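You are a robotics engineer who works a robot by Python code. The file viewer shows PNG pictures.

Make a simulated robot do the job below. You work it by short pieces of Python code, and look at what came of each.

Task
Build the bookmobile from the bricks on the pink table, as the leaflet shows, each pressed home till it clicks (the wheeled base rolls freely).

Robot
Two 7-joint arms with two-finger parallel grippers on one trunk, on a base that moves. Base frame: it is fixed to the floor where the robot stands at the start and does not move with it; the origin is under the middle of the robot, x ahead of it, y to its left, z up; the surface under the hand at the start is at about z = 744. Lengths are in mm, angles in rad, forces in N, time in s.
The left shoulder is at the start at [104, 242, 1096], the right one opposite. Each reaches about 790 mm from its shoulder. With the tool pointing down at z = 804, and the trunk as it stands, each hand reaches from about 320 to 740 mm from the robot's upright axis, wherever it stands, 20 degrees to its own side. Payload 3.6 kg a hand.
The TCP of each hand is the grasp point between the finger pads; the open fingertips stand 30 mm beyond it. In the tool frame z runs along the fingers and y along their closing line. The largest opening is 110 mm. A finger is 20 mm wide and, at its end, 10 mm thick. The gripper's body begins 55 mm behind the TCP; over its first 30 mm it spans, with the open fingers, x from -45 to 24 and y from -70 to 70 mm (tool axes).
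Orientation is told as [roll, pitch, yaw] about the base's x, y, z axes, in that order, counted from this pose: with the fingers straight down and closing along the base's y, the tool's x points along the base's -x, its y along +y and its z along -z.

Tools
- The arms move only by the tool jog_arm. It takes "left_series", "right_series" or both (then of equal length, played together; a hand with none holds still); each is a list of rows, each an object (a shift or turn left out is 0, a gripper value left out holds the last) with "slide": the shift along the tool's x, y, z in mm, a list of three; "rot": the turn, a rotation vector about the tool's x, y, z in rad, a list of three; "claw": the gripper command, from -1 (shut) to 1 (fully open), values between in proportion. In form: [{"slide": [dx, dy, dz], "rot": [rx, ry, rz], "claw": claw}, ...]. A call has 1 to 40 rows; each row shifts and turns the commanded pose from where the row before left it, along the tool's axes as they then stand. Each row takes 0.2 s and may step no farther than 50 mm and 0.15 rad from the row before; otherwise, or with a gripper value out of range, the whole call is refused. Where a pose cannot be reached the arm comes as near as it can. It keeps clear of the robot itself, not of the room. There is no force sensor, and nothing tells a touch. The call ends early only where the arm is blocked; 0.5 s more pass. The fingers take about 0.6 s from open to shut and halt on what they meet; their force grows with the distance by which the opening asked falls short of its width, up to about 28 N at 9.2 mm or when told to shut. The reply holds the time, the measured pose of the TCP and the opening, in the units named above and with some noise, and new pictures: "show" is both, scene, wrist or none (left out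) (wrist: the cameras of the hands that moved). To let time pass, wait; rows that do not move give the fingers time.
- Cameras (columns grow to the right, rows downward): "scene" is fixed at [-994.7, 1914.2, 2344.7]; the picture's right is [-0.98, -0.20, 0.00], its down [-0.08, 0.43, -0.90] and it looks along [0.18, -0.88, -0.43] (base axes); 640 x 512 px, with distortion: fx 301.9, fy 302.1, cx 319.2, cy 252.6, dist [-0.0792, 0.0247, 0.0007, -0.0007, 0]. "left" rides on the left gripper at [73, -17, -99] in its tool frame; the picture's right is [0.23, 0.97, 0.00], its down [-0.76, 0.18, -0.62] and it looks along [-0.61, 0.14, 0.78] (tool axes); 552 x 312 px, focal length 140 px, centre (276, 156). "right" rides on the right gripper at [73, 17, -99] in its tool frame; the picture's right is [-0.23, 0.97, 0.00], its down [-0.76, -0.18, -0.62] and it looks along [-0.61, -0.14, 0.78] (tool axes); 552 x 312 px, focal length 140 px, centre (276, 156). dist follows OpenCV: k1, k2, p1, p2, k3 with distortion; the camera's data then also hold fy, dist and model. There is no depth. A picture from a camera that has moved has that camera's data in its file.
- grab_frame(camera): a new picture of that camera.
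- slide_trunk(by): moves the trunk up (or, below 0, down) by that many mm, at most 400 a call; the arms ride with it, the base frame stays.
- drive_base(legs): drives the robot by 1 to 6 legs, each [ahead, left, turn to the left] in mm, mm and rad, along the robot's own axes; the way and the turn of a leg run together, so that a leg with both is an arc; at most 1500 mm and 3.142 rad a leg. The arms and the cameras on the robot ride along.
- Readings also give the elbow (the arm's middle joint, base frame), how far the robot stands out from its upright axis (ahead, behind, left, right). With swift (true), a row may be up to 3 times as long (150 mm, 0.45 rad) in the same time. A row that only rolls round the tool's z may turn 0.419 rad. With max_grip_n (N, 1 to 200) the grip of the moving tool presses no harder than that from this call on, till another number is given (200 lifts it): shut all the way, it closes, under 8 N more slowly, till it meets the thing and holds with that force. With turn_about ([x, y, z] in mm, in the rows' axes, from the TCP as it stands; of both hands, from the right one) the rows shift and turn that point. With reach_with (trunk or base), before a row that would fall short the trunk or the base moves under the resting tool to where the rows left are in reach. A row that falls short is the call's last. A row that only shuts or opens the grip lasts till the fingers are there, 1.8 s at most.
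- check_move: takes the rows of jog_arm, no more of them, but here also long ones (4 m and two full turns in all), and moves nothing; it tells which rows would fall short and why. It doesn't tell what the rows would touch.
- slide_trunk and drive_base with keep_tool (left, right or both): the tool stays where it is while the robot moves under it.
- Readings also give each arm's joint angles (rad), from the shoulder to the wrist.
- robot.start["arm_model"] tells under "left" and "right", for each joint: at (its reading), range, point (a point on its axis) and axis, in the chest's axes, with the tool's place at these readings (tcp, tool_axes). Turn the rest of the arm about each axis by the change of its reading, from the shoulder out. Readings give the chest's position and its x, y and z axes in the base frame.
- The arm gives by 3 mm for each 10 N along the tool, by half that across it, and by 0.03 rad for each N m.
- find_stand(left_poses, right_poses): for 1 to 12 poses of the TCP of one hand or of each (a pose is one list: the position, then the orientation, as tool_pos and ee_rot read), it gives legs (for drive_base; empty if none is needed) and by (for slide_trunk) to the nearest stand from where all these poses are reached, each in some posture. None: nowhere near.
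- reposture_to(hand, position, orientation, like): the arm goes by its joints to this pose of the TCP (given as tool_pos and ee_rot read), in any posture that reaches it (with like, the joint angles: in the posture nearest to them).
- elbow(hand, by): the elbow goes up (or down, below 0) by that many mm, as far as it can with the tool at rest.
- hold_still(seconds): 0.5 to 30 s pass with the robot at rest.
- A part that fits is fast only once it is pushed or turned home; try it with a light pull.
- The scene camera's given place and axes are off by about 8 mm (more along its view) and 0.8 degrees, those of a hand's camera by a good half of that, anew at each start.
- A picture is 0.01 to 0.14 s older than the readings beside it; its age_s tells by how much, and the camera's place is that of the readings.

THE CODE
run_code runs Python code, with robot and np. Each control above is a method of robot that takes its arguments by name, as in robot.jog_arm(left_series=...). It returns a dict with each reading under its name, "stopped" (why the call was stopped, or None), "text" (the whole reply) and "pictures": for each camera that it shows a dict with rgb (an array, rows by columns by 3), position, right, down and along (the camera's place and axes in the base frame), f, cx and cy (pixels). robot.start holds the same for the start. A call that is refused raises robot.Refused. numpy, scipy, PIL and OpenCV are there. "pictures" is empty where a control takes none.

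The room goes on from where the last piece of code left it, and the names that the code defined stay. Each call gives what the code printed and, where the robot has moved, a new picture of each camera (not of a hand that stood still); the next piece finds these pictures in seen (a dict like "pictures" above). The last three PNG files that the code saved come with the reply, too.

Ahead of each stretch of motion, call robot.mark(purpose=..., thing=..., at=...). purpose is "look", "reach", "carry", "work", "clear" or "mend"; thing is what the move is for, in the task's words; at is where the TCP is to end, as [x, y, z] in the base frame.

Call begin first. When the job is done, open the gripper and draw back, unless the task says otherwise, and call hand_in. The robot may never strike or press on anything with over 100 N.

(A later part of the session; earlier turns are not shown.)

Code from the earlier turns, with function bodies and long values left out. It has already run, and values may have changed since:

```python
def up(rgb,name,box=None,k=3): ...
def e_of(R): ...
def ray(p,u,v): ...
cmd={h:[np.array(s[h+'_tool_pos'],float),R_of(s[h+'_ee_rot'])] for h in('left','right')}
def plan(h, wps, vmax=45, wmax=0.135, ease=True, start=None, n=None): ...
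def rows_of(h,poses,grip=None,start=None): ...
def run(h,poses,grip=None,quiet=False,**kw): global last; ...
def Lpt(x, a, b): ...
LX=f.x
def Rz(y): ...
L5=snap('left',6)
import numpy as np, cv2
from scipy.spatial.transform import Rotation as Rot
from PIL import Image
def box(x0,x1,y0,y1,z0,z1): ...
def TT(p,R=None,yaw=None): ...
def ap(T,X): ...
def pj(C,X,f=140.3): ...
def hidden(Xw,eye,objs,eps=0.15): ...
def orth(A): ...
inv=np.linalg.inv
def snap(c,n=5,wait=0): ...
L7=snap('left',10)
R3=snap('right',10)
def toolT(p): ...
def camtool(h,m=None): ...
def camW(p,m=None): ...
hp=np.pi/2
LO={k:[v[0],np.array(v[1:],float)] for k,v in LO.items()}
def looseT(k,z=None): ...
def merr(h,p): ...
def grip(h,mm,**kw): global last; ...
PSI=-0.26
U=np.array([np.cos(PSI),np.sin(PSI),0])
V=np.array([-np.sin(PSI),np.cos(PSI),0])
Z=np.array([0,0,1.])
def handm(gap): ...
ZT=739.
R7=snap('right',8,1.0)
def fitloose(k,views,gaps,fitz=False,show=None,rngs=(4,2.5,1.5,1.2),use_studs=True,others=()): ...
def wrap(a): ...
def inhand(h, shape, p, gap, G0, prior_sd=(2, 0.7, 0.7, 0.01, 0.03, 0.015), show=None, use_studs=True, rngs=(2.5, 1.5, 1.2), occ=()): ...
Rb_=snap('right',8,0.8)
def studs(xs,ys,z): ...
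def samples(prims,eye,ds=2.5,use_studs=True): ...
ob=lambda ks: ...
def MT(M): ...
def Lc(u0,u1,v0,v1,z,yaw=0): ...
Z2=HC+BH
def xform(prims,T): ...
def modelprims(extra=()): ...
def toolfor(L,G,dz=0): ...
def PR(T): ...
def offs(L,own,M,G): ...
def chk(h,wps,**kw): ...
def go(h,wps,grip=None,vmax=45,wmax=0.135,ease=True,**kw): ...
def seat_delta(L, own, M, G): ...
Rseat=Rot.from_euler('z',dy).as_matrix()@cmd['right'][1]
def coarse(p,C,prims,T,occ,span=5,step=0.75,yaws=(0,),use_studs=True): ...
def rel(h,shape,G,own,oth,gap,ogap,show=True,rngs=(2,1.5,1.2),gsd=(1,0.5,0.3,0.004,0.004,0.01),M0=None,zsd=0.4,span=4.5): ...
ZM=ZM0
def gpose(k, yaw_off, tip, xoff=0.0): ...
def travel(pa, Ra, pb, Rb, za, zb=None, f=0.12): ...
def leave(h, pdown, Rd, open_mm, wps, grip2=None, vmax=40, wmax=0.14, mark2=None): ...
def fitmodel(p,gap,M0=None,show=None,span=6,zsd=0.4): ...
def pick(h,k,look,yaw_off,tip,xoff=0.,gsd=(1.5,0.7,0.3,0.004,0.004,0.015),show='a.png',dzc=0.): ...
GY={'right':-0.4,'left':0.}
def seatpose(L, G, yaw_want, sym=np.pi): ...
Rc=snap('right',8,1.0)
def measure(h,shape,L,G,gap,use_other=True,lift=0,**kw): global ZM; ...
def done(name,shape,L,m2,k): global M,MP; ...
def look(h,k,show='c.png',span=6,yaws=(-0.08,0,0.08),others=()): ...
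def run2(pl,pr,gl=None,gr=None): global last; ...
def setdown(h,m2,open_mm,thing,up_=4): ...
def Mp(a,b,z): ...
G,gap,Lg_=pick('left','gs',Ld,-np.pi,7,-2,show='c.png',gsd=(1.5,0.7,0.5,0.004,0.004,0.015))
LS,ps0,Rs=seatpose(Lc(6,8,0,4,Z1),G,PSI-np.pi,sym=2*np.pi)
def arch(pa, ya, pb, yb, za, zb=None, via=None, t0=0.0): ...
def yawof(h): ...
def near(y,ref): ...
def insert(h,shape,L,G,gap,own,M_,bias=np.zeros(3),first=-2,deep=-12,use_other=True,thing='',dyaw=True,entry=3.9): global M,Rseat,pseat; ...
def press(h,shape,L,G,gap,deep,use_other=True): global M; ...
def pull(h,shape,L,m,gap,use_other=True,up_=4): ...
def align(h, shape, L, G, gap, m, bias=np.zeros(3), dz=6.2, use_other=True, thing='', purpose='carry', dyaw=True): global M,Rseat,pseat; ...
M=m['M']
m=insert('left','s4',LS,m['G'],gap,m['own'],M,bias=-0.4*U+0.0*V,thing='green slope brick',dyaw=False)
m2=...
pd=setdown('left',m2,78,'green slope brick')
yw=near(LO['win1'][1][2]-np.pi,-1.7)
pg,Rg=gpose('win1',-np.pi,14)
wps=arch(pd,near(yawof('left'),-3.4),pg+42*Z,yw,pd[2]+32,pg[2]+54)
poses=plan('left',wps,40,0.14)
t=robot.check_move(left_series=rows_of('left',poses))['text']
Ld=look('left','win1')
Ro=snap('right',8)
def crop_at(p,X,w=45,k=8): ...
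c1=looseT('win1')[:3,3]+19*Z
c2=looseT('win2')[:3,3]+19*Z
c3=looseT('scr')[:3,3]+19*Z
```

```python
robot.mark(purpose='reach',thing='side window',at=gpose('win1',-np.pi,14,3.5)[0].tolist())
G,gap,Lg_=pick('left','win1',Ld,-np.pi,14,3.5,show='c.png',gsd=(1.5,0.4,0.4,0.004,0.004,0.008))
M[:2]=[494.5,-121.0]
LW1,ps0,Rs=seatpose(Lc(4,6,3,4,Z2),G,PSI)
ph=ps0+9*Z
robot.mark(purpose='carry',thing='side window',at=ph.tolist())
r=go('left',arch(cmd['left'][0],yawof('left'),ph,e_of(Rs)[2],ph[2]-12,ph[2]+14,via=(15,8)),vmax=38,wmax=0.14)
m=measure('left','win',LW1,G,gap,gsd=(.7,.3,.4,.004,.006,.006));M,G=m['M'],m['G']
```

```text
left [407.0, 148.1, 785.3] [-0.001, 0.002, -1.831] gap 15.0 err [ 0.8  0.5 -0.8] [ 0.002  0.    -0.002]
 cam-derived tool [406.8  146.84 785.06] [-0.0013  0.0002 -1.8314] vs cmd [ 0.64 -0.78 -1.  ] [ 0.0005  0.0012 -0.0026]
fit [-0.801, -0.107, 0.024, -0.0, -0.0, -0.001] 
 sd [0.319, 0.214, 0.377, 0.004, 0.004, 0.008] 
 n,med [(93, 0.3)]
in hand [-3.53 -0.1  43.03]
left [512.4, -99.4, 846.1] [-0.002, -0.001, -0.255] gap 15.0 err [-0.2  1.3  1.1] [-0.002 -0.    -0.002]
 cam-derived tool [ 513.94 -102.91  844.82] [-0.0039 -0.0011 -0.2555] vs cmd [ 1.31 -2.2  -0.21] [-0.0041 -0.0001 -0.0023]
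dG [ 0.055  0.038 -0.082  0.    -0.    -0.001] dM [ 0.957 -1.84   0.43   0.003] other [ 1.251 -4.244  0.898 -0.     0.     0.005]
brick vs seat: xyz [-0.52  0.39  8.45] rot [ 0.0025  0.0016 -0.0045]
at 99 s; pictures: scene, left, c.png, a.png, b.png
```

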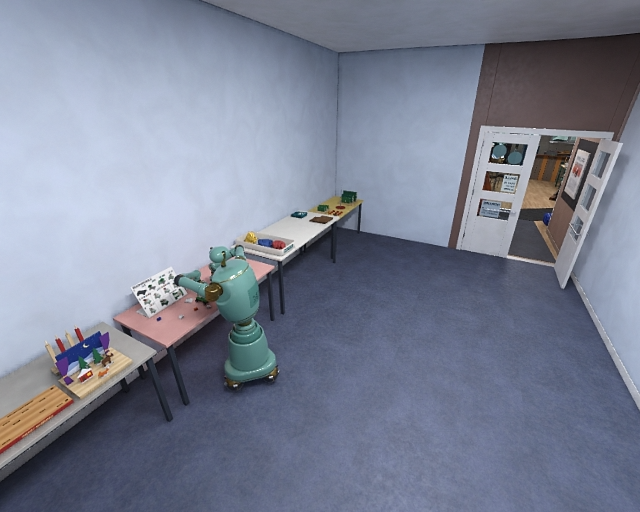

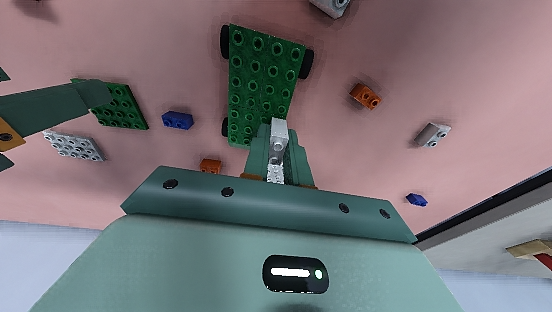

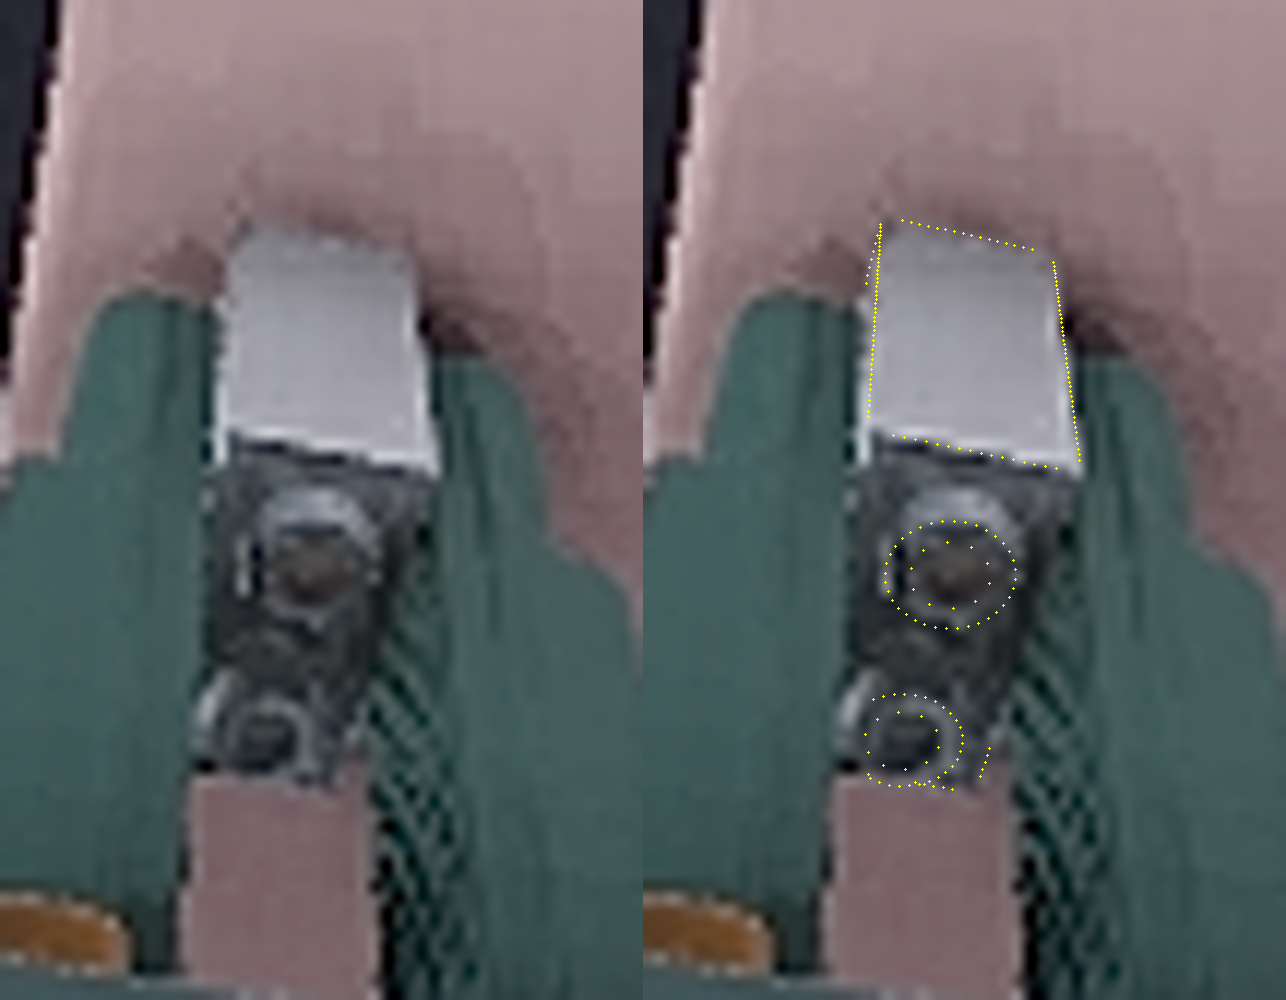

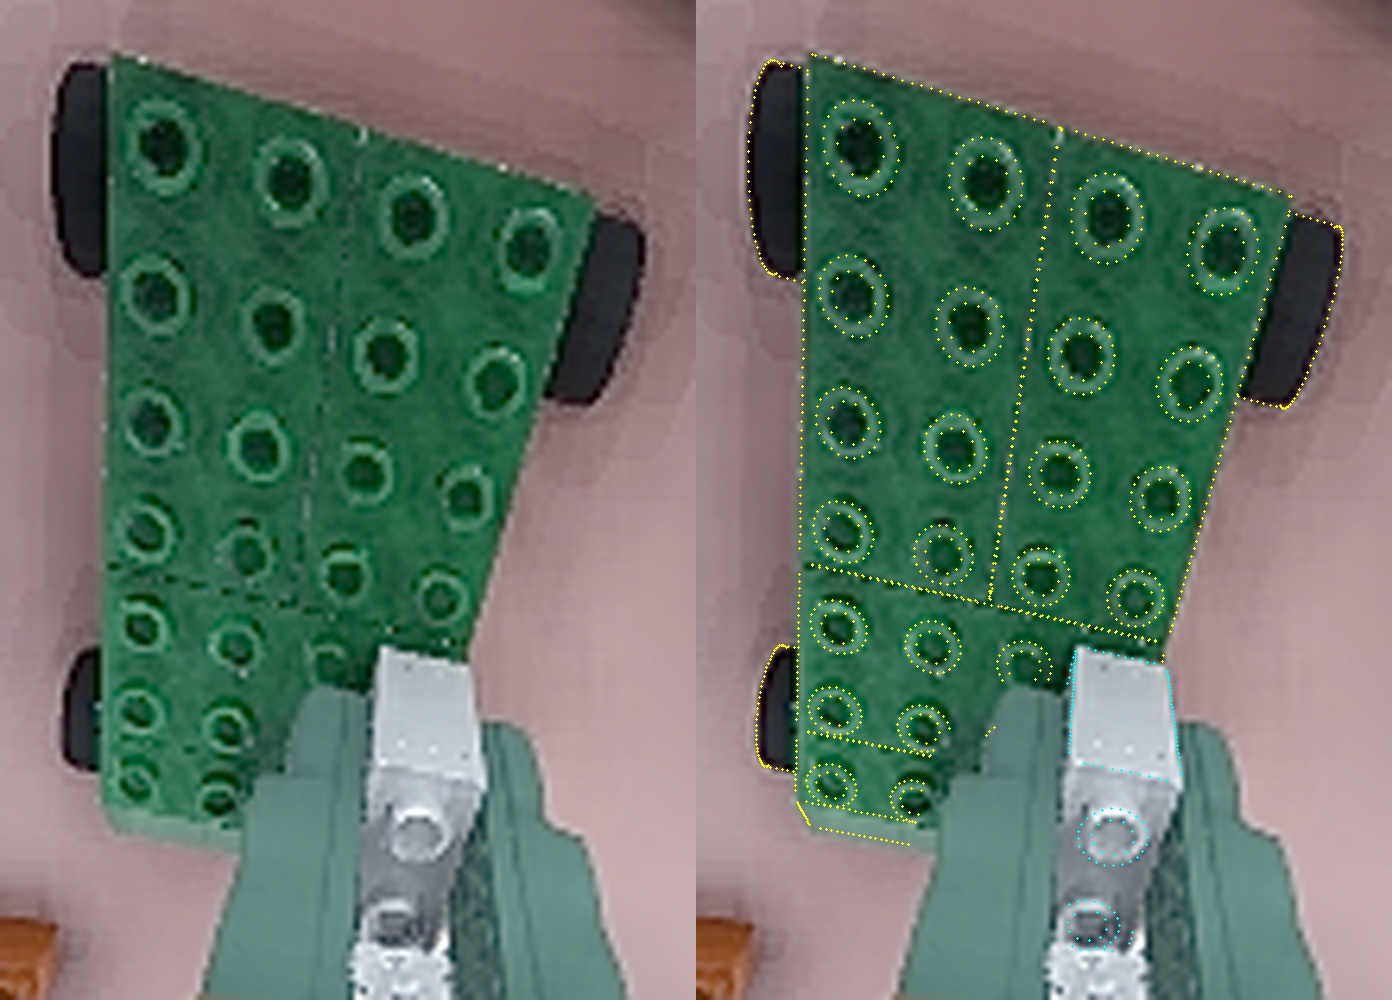

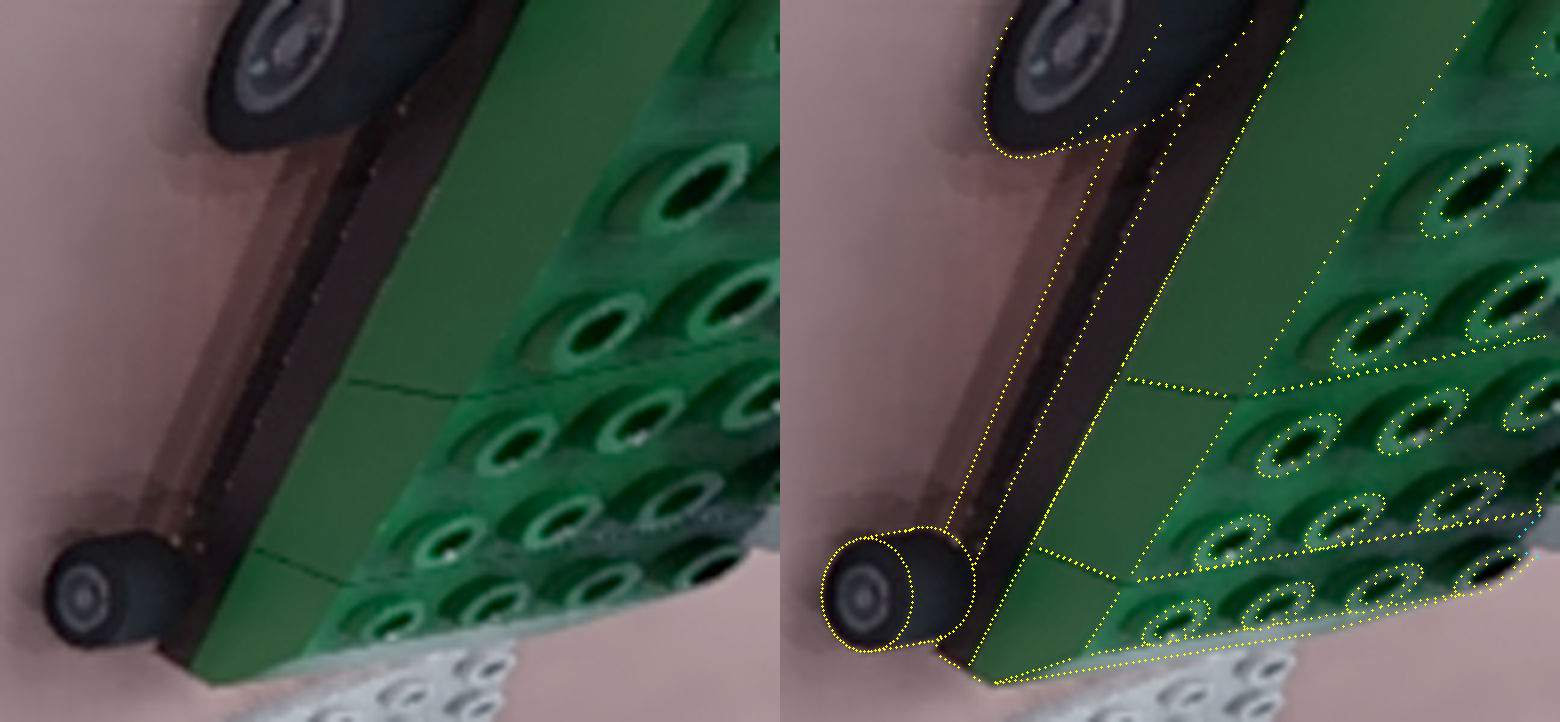

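```python
m=insert('left','win',LW1,G,gap,m['own'],M,first=0,deep=-6,thing='side window',use_other=False)
if m['v'][2]<0.8: m2,ok=pull('left','win',LW1,m,gap,use_other=False)
```

```text
cam-derived tool [512.31 -98.92 837.53] [-0.0009 -0.002  -0.2486] vs cmd [0.1  1.3  0.95] [-0.0014 -0.0017  0.0001]
dG [-0.075  0.052  0.12  -0.     0.    -0.001] dM [-1.836  3.587  0.25   0.001] other 
brick vs seat: xyz [-0.77 -0.23  1.22] rot [-0.0008  0.0022  0.0017]
force 3.2
 cam-derived tool [ 511.86 -100.52  836.15] [-0.0028  0.0001 -0.2494] vs cmd [-0.35 -0.3   5.56] [-0.0027  0.0008 -0.0007]
dG [-0.003  0.01   0.    -0.     0.    -0.   ] dM [-0.569 -1.645  0.565 -0.001] other 
brick vs seat: xyz [-0.68 -0.21 -0.36] rot [0.0013 0.     0.002 ]
force 18.5
 cam-derived tool [ 512.6  -100.22  840.2 ] [-0.0025  0.0008 -0.2475] vs cmd [ 0.39 -0.   -0.38] [-0.0022  0.0014  0.0012]
dG [-0.036  0.031  0.15  -0.001  0.002 -0.   ] dM [0.934 0.3   0.207 0.006] other 
brick vs seat: xyz [-0.64 -0.1  -0.1 ] rot [ 0.0001 -0.0019 -0.0026]
pull: model lifted by 4.21 holds
at 102 s; pictures: scene, left, a.png
```

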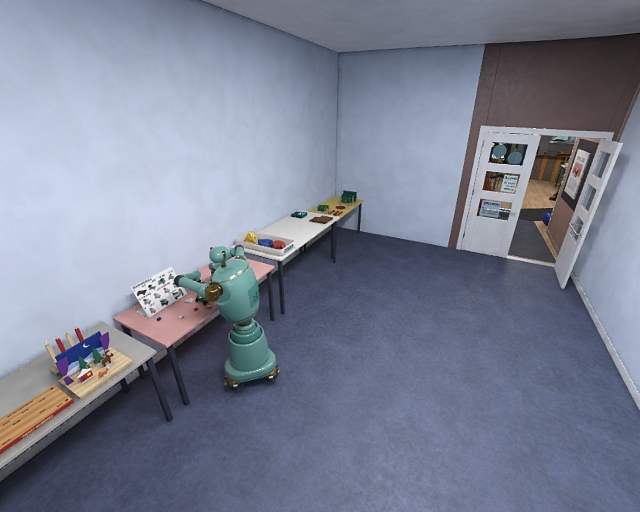

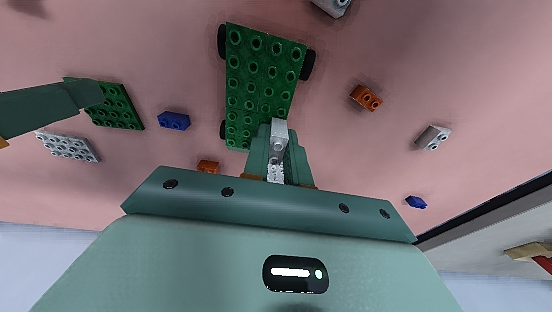

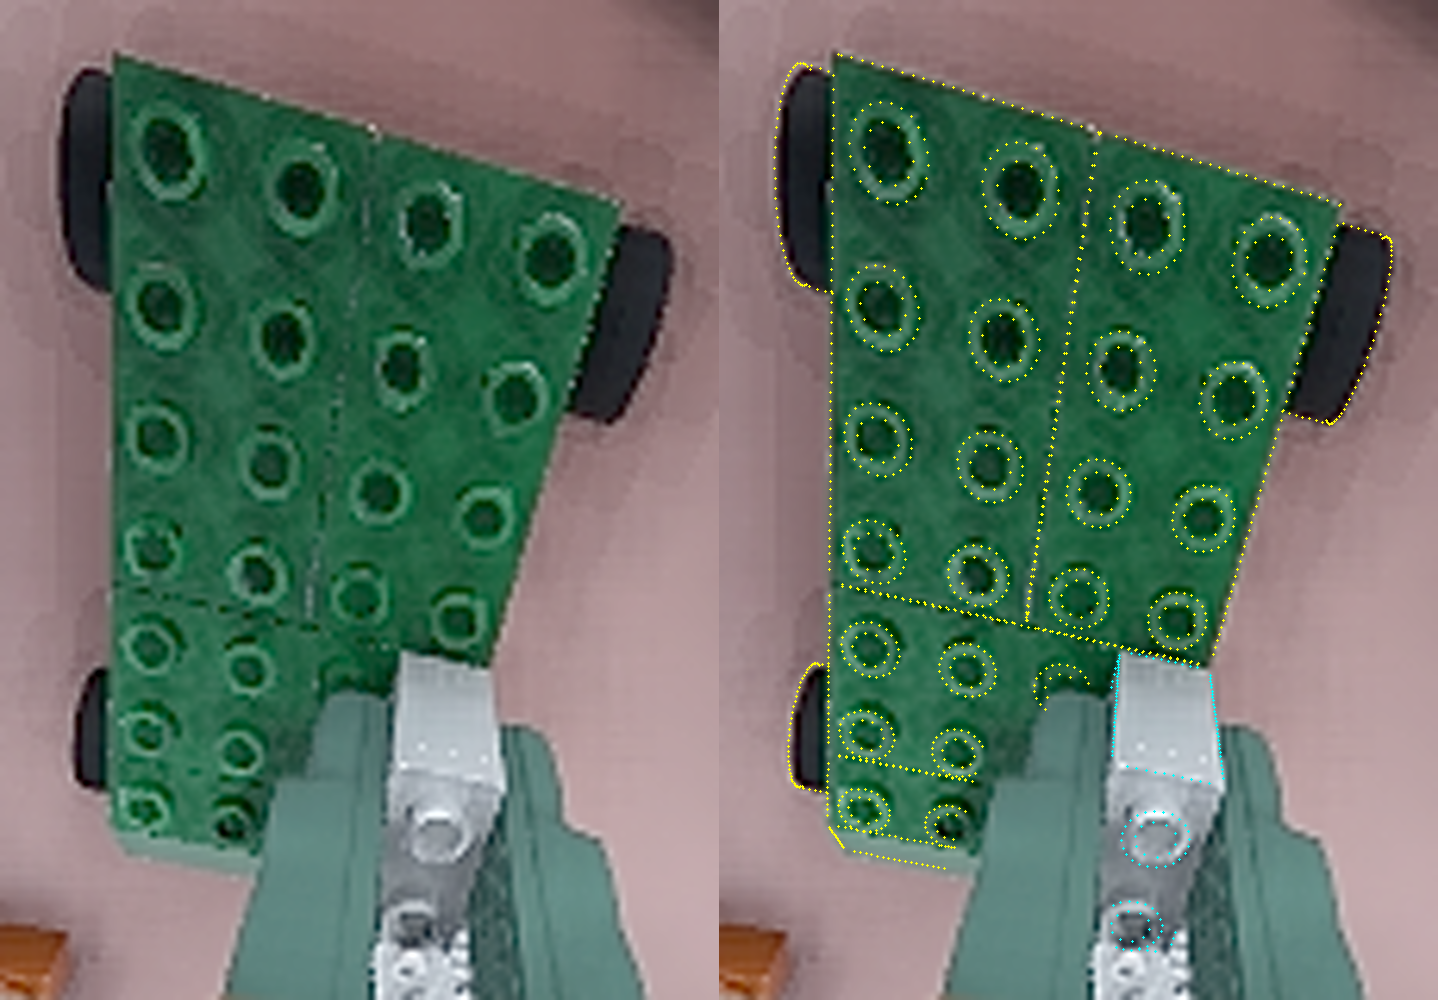

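```python
print(LW1[:3,:3].round(1))
k='win2'
pgw,Rgw=gpose(k,0,14,3.5);print(pgw,e_of(Rgw))
for sh in(0,25,40):
    p=pgw-[sh,0,0]
    print(sh,robot.check_move(right_series=rows_of('right',plan('right',[(cmd['right'][0]+30*Z,cmd['right'][1]),(p+45*Z-[0,20,0],Rgw),(p,Rgw)])))['text'])
# silhouette of the belly in the left picture
im=Ld['rgb'];Image.fromarray((255*(cv2.resize(im[:260,:300],None,fx=4,fy=4,interpolation=cv2.INTER_CUBIC)/255)**0.6).astype(np.uint8)).save('a.png')
for u,v in[(5,153),(50,150),(100,156),(140,167),(120,128),(160,75),(235,90)]:
    d=ray(Ld,u,v);o=Ld['position'];t=((np.array([70,-15])-o[:2])@d[:2])/(d[:2]@d[:2]);P=o+t*d;print((u,v),P.round(),'a from axis',((P-[50,-15,0])@U).round())
def viewq(h,p,R,gap=40):
    c=dict(h=h);C=TT(p,R)@camtool(h)
    pts=ap(MT(M),[[a,b,z] for a in(-64,0,48) for b in((32,) if h=='left' else(-32,)) for z in(51,102,125)])
    uv=pj(C,pts);hid=hidden(pts,C[:3,3],[(handm(gap),TT(p,R))]);res=np.linalg.norm(pj(C,pts+Z)-uv,axis=1)
    print(np.c_[uv.round(),hid,res.round(2)].T)
for a,b,z,y in[(-10,190,95,-0.5),(-40,170,95,-0.7),(-30,180,80,-0.6)]:
    print(a,b,z,y);viewq('left',Mp(a,b,z),Rz(PSI+y))
```

```text
[[-1. -0.  0.]
 [ 0. -1.  0.]
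 [ 0.  0.  1.]]
[ 771.1821 -278.1233  786.0598] [0.     0.     1.4211]
0 right hand would fall short: row 14, 15 (row 14: the arm is stretched; short by 17.0 mm and 0.087 rad; the last pose is in reach with the trunk moved by -150.0 mm; with reach_with the robot looks for a place from which the rows are in reach)
25 every row is in reach
40 every row is in reach
(5, 153) [ 35. 133. 773.] a from axis -53.0
(50, 150) [ 33. 114. 740.] a from axis -49.0
(100, 156) [ 36.  68. 699.] a from axis -35.0
(140, 167) [ 56.   8. 670.] a from axis -0.0
(120, 128) [ 33.  94. 625.] a from axis -44.0
(160, 75) [ 45. 172. 424.] a from axis -53.0
(235, 90) [  83.  -32. -229.] a from axis 36.0
-10 190 95 -0.5
[[122.    67.    26.   166.   136.   117.   189.   169.   157.  ]
 [120.   147.   166.   163.   195.   215.   186.   217.   236.  ]
 [  0.     0.     0.     1.     1.     1.     1.     1.     1.  ]
 [  0.89   1.65   2.35   0.67   1.08   1.4    0.6    0.9    1.11]]
-40 170 95 -0.7
[[174.   145.   126.   209.   194.   184.   229.   220.   214.  ]
 [157.   188.   209.   186.   217.   237.   202.   232.   251.  ]
 [  1.     1.     1.     1.     1.     1.     1.     1.     1.  ]
 [  0.65   1.07   1.4    0.56   0.84   1.05   0.53   0.75   0.91]]
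-30 180 80 -0.6
[[144.    99.    68.   186.   162.   147.   208.   193.   184.  ]
 [152.   188.   213.   186.   222.   245.   205.   239.   260.  ]
 [  1.     1.     1.     1.     1.     1.     1.     1.     1.  ]
 [  0.84   1.5    2.09   0.67   1.06   1.36   0.61   0.91   1.12]]
at 102 s; pictures: scene, a.png
```

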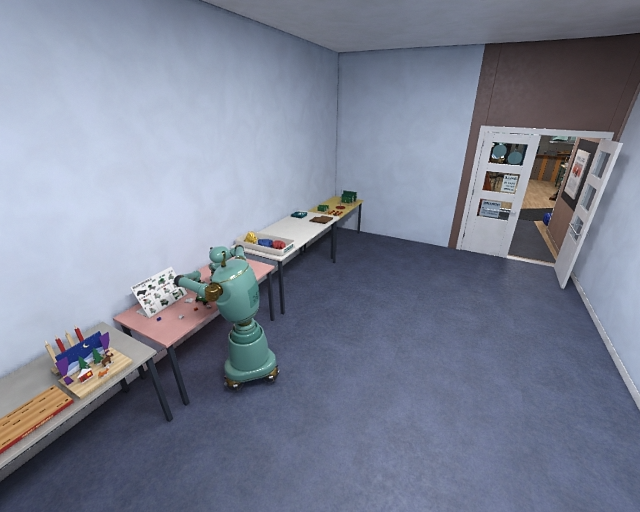

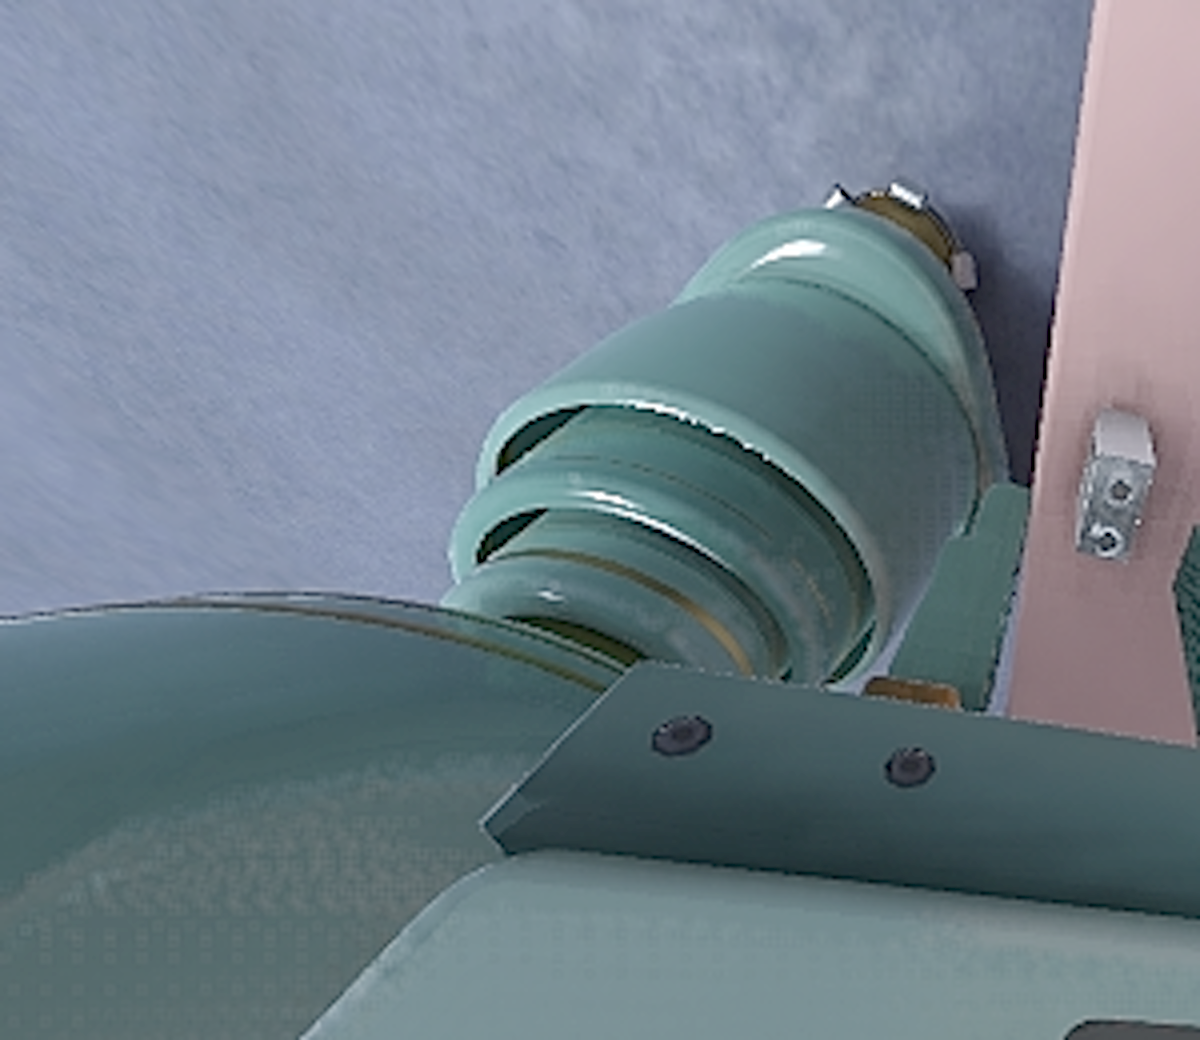

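```python
def obs_search(h,pts_l,zmin=70,gap=30,bmin=175):
    sg=1 if h=='left' else -1;pts=ap(MT(M),pts_l);HM=handm(gap);HM.append(box(-45,40,-75,75,-140,-85));best=[]
    for a in range(-40,80,10):
        for b in(bmin,bmin+15,bmin+30):
            for z in range(zmin,200,15):
                for y in(-0.45,-0.3,-0.15,0,0.15):
                    T=TT(Mp(a,sg*b,z),Rz(PSI+sg*y));C=T@camtool(h);uv=pj(C,pts)
                    if (uv<8).any() or (uv[:,0]>544).any() or (uv[:,1]>215).any() or hidden(pts,C[:3,3],[(HM,T)]).any(): continue
                    best.append((np.linalg.norm(pj(C,pts+Z)-uv,axis=1).mean().round(2),a,sg*b,z,sg*y))
    best.sort(reverse=True);print(best[:4]);return best
o=obs_search('left',[[a,b,z] for a in(-5,55) for b in(-32,32) for z in(48,100)])
o=obs_search('left',[[a,b,z] for a in(-66,55) for b in(-16,32) for z in(48,95)])
o=obs_search('left',[[a,b,z] for a in(-66,48) for b in(-16,32) for z in(70,125)])
```

```text
[(np.float64(1.05), 20, 175, 130, 0), (np.float64(1.05), -10, 175, 130, 0.15), (np.float64(1.02), 30, 190, 130, -0.15), (np.float64(1.01), 40, 175, 130, -0.15)]
[(np.float64(0.99), 10, 190, 145, -0.15), (np.float64(0.94), 40, 205, 160, -0.3), (np.float64(0.91), 10, 205, 160, -0.15), (np.float64(0.91), 10, 175, 145, -0.15)]
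[(np.float64(0.97), 10, 190, 175, -0.15), (np.float64(0.96), 60, 175, 175, -0.45), (np.float64(0.93), 40, 205, 190, -0.3), (np.float64(0.92), -20, 190, 175, 0)]
at 102 s; pictures: none, as the robot has not moved
```

```python
def draw_line(im,p,A,B,k):
    P=pj(camW(p),np.linspace(A,B,60))
    for u,v in P: cv2.circle(im,(int(u*k),int(v*k)),1,(255,0,0),-1)
outs=[]
for p in(R7,Rb_,R3):
    im=cv2.resize(p['rgb'],None,fx=3,fy=3,interpolation=cv2.INTER_CUBIC)
    draw_line(im,p,Lpt(LX,LX[5],0),Lpt(LX,LX[5],LX[6]),3);draw_line(im,p,Lpt(LX,LX[5],0),Lpt(LX,200,0),3)
    outs.append(im[200:800,800:1656] if p is not R3 else im[200:800,600:1456])
Image.fromarray(np.hstack(outs[:2])).save('a.png');Image.fromarray(outs[2]).save('b.png')
Tw=TT(pgw,Rgw)
for b in(100,140,180,220,260,300): print(b,ap(inv(Tw),Lpt(LX,LX[5],b)).round())
```

```text
100 [-68.  19. -49.]
140 [-66.  -1. -84.]
180 [ -64.  -21. -119.]
220 [ -62.  -40. -153.]
260 [ -59.  -60. -188.]
300 [ -57.  -80. -223.]
at 102 s; pictures: a.png, b.png
```

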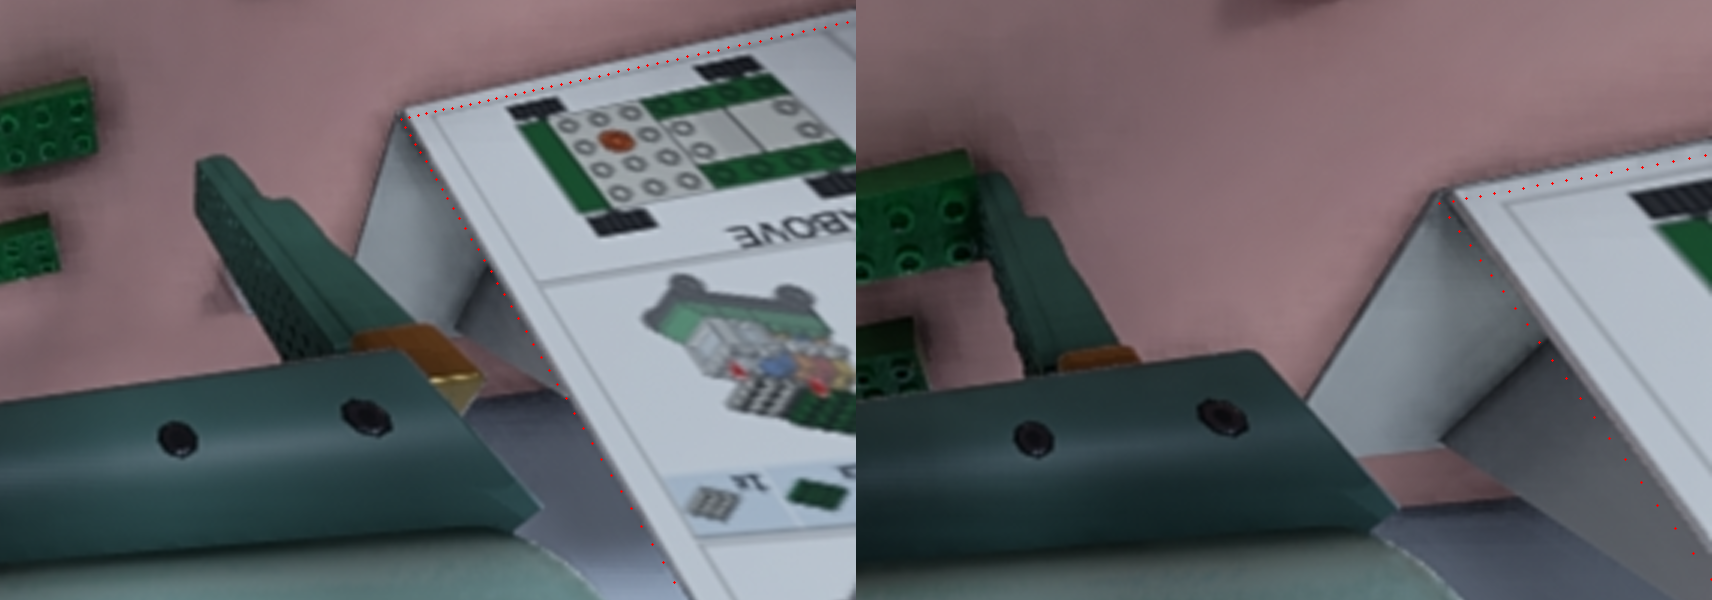

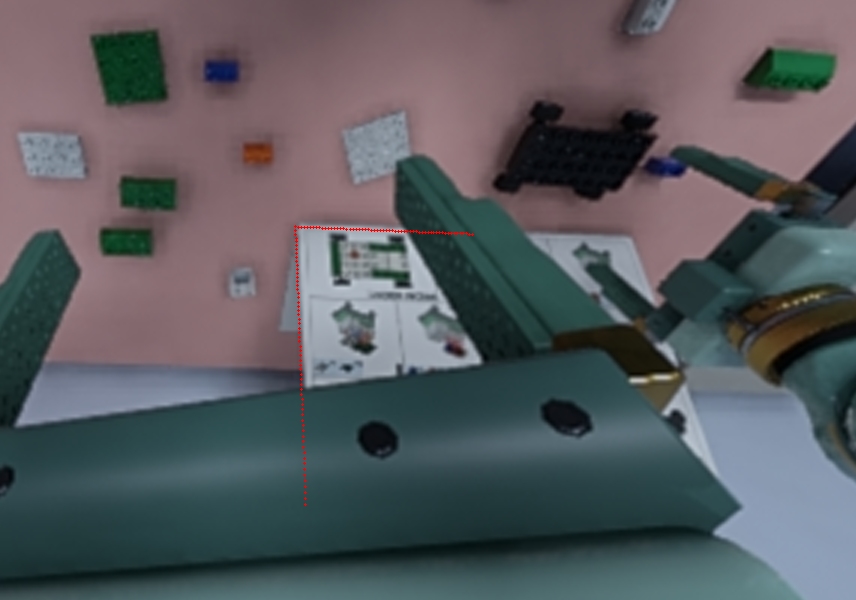

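```python
done('W1','win',LW1,m2,'win1')
def gpose(k,yaw_off,tip,xoff=0.,tilt=0.):
    v=LO[k][1];R=Rz(v[2]+yaw_off);p=np.r_[v[:2],ZT+30+tip]+xoff*R[:,0]
    return p,R@Rot.from_rotvec([0,tilt,0]).as_matrix()
def pick(h,k,look,yaw_off,tip,xoff=0.,gsd=(1.5,0.5,0.4,0.004,0.004,0.008),show='c.png',dzc=0.,tilt=0.,pre=None):
    pg,Rg=gpose(k,yaw_off,tip,xoff,tilt);Ge=inv(TT(pg,Rg))@looseT(k)
    e=toolT(look)[:3,3]-cmd[h][0];pg[:2]-=0.75*e[:2];pg[2]+=dzc
    wps=[(pg,Rg)] if pre is None else [(pg+pre*Z,Rg),(pg,Rg)]
    assert chk(h,wps,vmax=16)
    run(h,plan(h,wps,vmax=16)+[(pg,Rg)],quiet=True);r=grip(h,0)
    p=snap(h,8,0.8);merr(h,p);T=toolT(p)
    G0=inv(T)@looseT(k);gap=r[h+'_finger_gap']
    G0[1,3]=GY[h];G0[0,3]=0.5*(G0[0,3]+Ge[0,3]);G0[:3,:3]=orth(0.5*G0[:3,:3]+0.5*Ge[:3,:3])
    a=np.arctan2(G0[1,0],G0[0,0]);G0[:3,:3]=Rot.from_euler('z',(np.round(a/hp)*hp-a)).as_matrix()@G0[:3,:3]
    G=inhand(h,LO[k][0],p,gap,G0,prior_sd=gsd,show=show);print('in hand',G[:3,3].round(2))
    return G,gap,p
GY={'right':-0.55,'left':0.}
pd=setdown('left',m2,28,'side window')
DR=np.array([30.,0,0])
obsL=Mp(10,190,145)-DR
pl=plan('left',[(pd+36*Z,Rseat),(pd+48*Z+20*V,Rseat),(obsL,Rz(PSI-0.15))],vmax=38)
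pgw,Rgw=gpose('win2',0,14,4.8,-0.15)
plook=pgw+42*Z+10*Rz(1.42)[:,0]-DR
pr=plan('right',[(np.array([640,-345,plook[2]+5]),Rz(0.95)),(plook+[-18,-18,3],Rgw),(plook,Rgw)],vmax=38,wmax=0.14)
robot.mark(purpose='reach',thing='far side window',at=pgw.tolist())
r=run2(pl,pr,gr=40)
r=robot.drive_base(legs=[[30,0,0]]);last=r;print(r['robot x, y, heading'],r['stopped'],r['left_tool_pos'],r['right_tool_pos'],r['right_joint angles'])
for h in('left','right'): cmd[h][0]=cmd[h][0]+DR
Rd=look('right','win2',yaws=(-0.16,-0.08,0,0.08))
Lo=snap('left',8);merr('left',Lo);fitmodel(Lo,28,show='b.png');
```

```text
left [521.9, 61.2, 887.9] [0.001, 0.0, -0.409] gap 28.0 err [-0.6  0.8  0.8] [ 0.001 -0.     0.001]
right [737.4, -288.1, 827.3] [0.004, -0.15, 1.418] gap 40.2 err [-2.1  1.2 -0.8] [ 0.001  0.004 -0.003]
[82.0, -14.0, -0.004] None [553.3, 61.5, 888.8] [767.2, -288.6, 827.7] [1.649, 0.422, -1.55, 0.665, 2.154, -1.648, -0.7]
 cam-derived tool [ 768.45 -288.68  827.33] [ 0.0026 -0.1518  1.4163] vs cmd [-1.04  0.62 -0.73] [ 0.0022  0.0023 -0.0044]
fit [778.699, -275.802, 1.464, 742.06] 
 sd [0.211, 0.391, 0.015, 0.01] 
 n,med [(145, 0.24)]
 cam-derived tool [551.3   61.25 887.98] [ 0.0012 -0.0023 -0.408 ] vs cmd [-1.19  0.81  0.92] [ 0.0002 -0.0025  0.002 ]
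model [ 493.063 -120.919  742.626   -0.241]
at 107 s; pictures: scene, right, left, c.png, b.png
```

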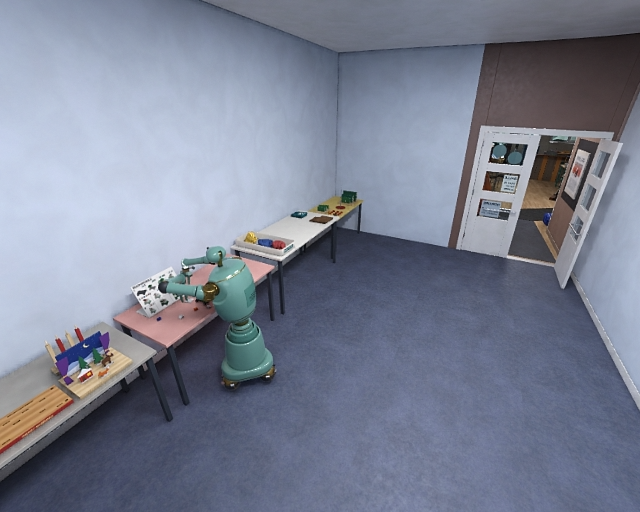

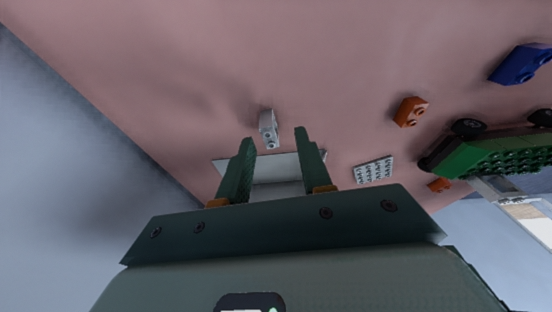

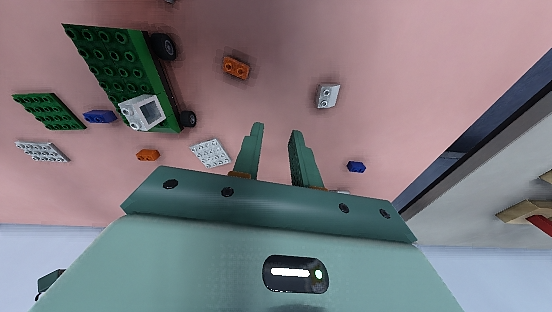

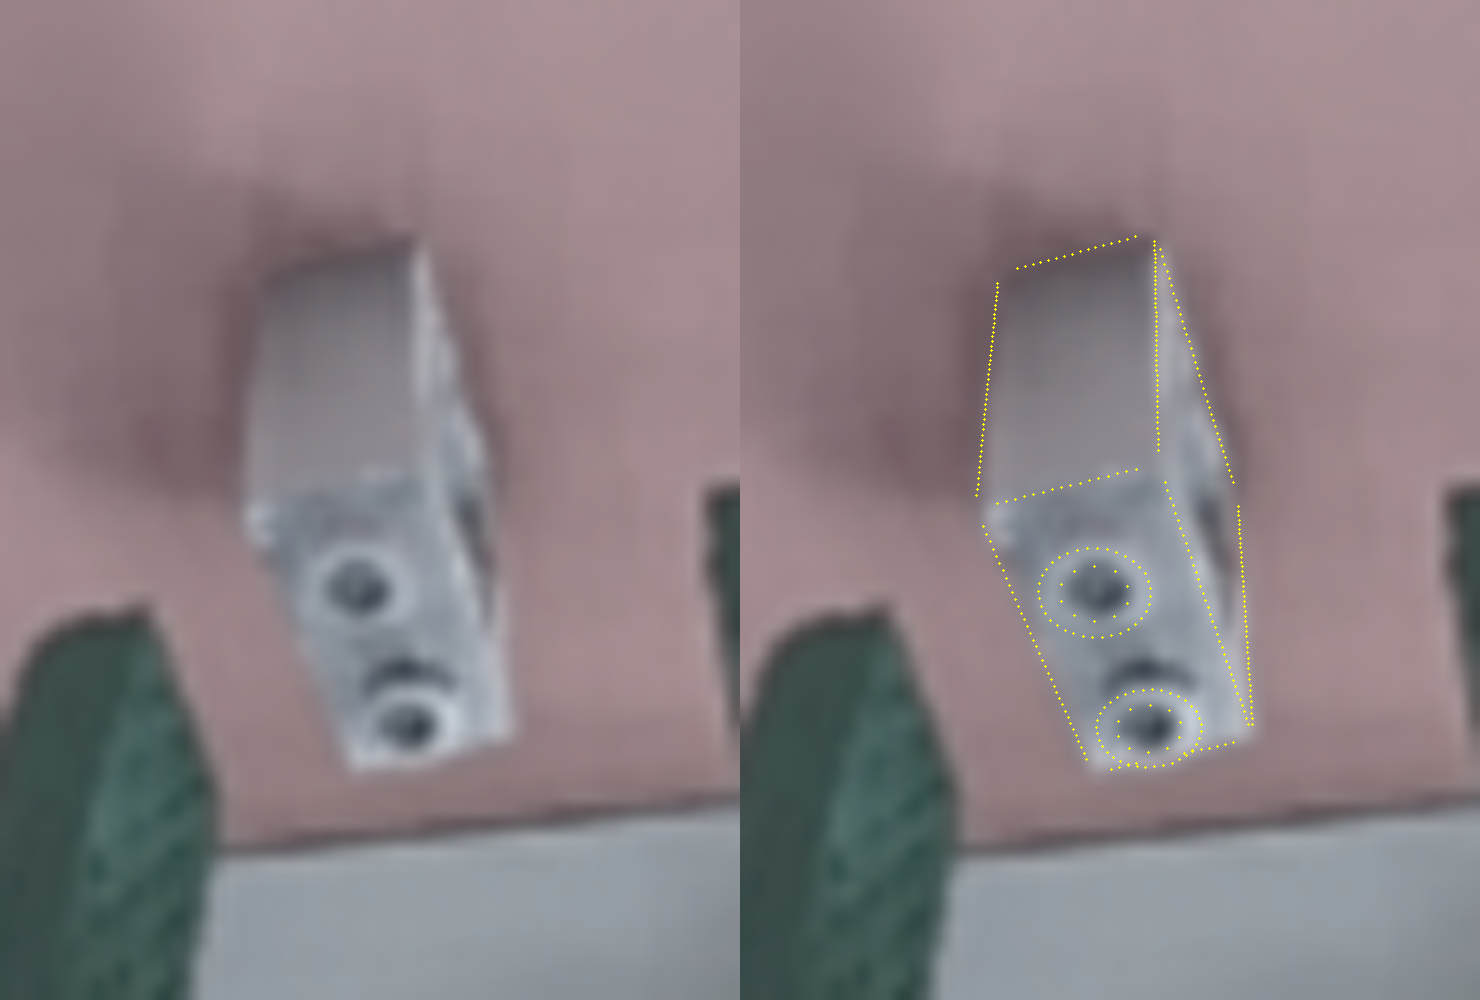

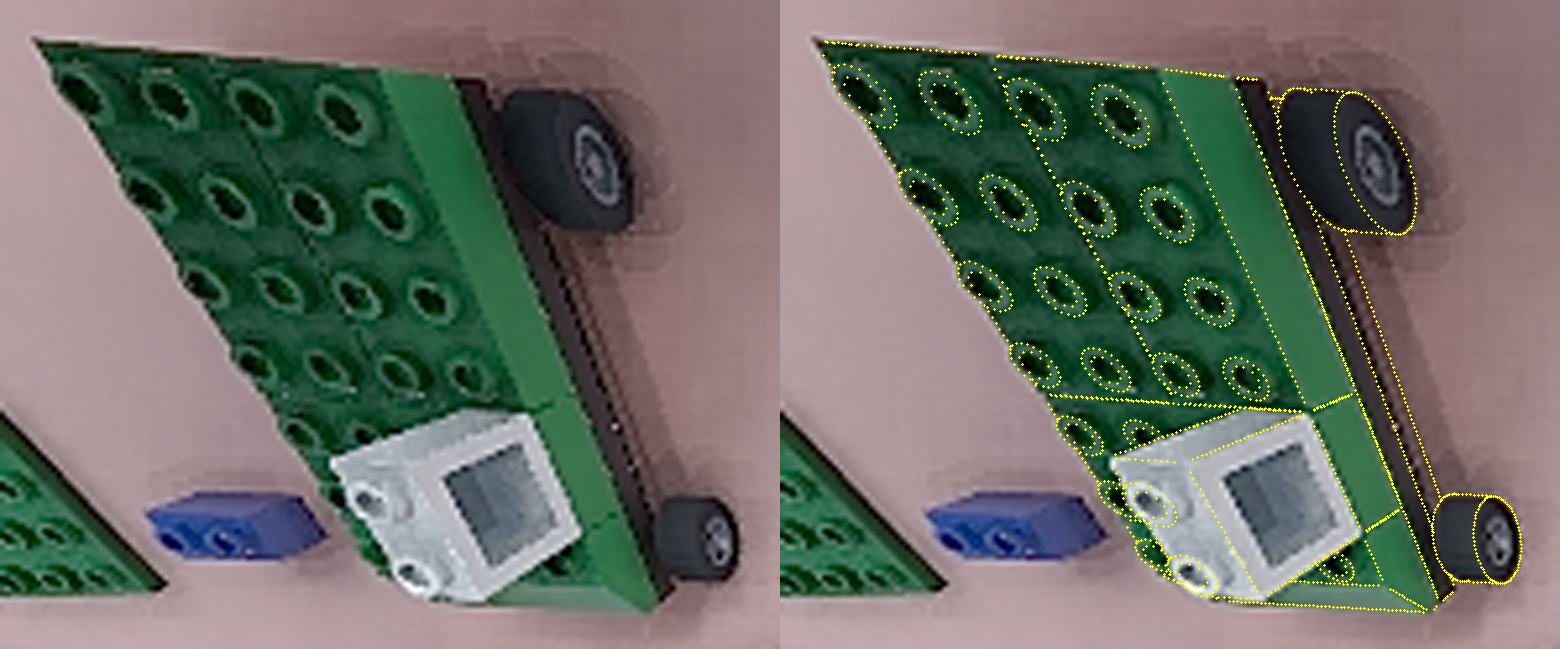

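```python
M=np.array([494.5,-120.0,ZM,-0.246])
robot.mark(purpose='reach',thing='far side window',at=gpose('win2',0,14,4.8,-0.15)[0].tolist())
G,gap,Rg_=pick('right','win2',Rd,0,14,4.8,tilt=-0.15,pre=25,dzc=0.5)
def seatpose(L,G,yaw_want,sym=np.pi,tilt=0.):
    best=None
    for a in np.arange(0,2*np.pi-1e-6,sym):
        L2=L@TT([0,0,0],yaw=a);T=toolfor(L2,G);y=np.arctan2(-T[0,1],T[1,1])
        if best is None or abs(wrap(y-yaw_want))<best[0]: best=(abs(wrap(y-yaw_want)),L2,y)
    assert best[0]<0.3,best
    R=Rz(best[2])@Rot.from_rotvec([0,tilt,0]).as_matrix();L2=best[1]
    return L2,(MT(M)@L2)[:3,3]-R@G[:3,3],R
LW2,ps0,Rs=seatpose(Lc(4,6,0,1,Z2),G,PSI,tilt=-0.15)
ph=ps0+9*Z
robot.mark(purpose='carry',thing='far side window',at=ph.tolist())
p0,Ra=cmd['right'];Ty=Rot.from_rotvec([0,-0.15,0]).as_matrix();zt=ph[2]+16
wps=[(p0+[-2,-4,25],Ra),(p0+[-22,-22,52],Ra),(np.array([680,-285,zt]),Rz(1.05)@Ty),(np.array([590,-250,zt]),Rz(0.45)@Ty),(ph+16*Z-25*V,Rs),(ph+10*Z-3*V,Rs),(ph,Rs)]
r=go('right',wps,vmax=38,wmax=0.14)
m=measure('right','win',LW2,G,gap,gsd=(.7,.3,.5,.004,.006,.006));M,G=m['M'],m['G']
```

```text
right [777.4, -281.3, 788.8] [0.006, -0.154, 1.455] gap 14.7 err [-1.6 -0.3  2.2] [ 0.005  0.005 -0.008]
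 cam-derived tool [ 777.15 -280.64  789.36] [ 0.0054 -0.1527  1.456 ] vs cmd [-1.82  0.4   2.8 ] [ 0.0032  0.005  -0.0071]
fit [-0.441, -0.239, -0.067, -0.0, 0.001, -0.001] 
 sd [0.38, 0.205, 0.381, 0.004, 0.004, 0.008] 
 n,med [(86, 0.42)]
in hand [ 1.61 -0.79 47.44]
right [498.6, -141.8, 853.0] [-0.002, -0.147, -0.251] gap 14.7 err [-0.4  3.3  3.9] [-0.001  0.003 -0.004]
 cam-derived tool [ 498.12 -144.01  852.93] [ 0.0001 -0.1501 -0.2542] vs cmd [-0.92  1.05  3.78] [ 0.0001 -0.0001 -0.0073]
dG [ 0.964  0.105 -0.413  0.001  0.003  0.002] dM [-0.849 -0.504  0.02   0.002] other [-0.452  0.537 -1.502 -0.    -0.001  0.001]
brick vs seat: xyz [-1.53  1.54 13.03] rot [-0.0027  0.0049 -0.0112]
at 113 s; pictures: scene, right, c.png, a.png, b.png
```

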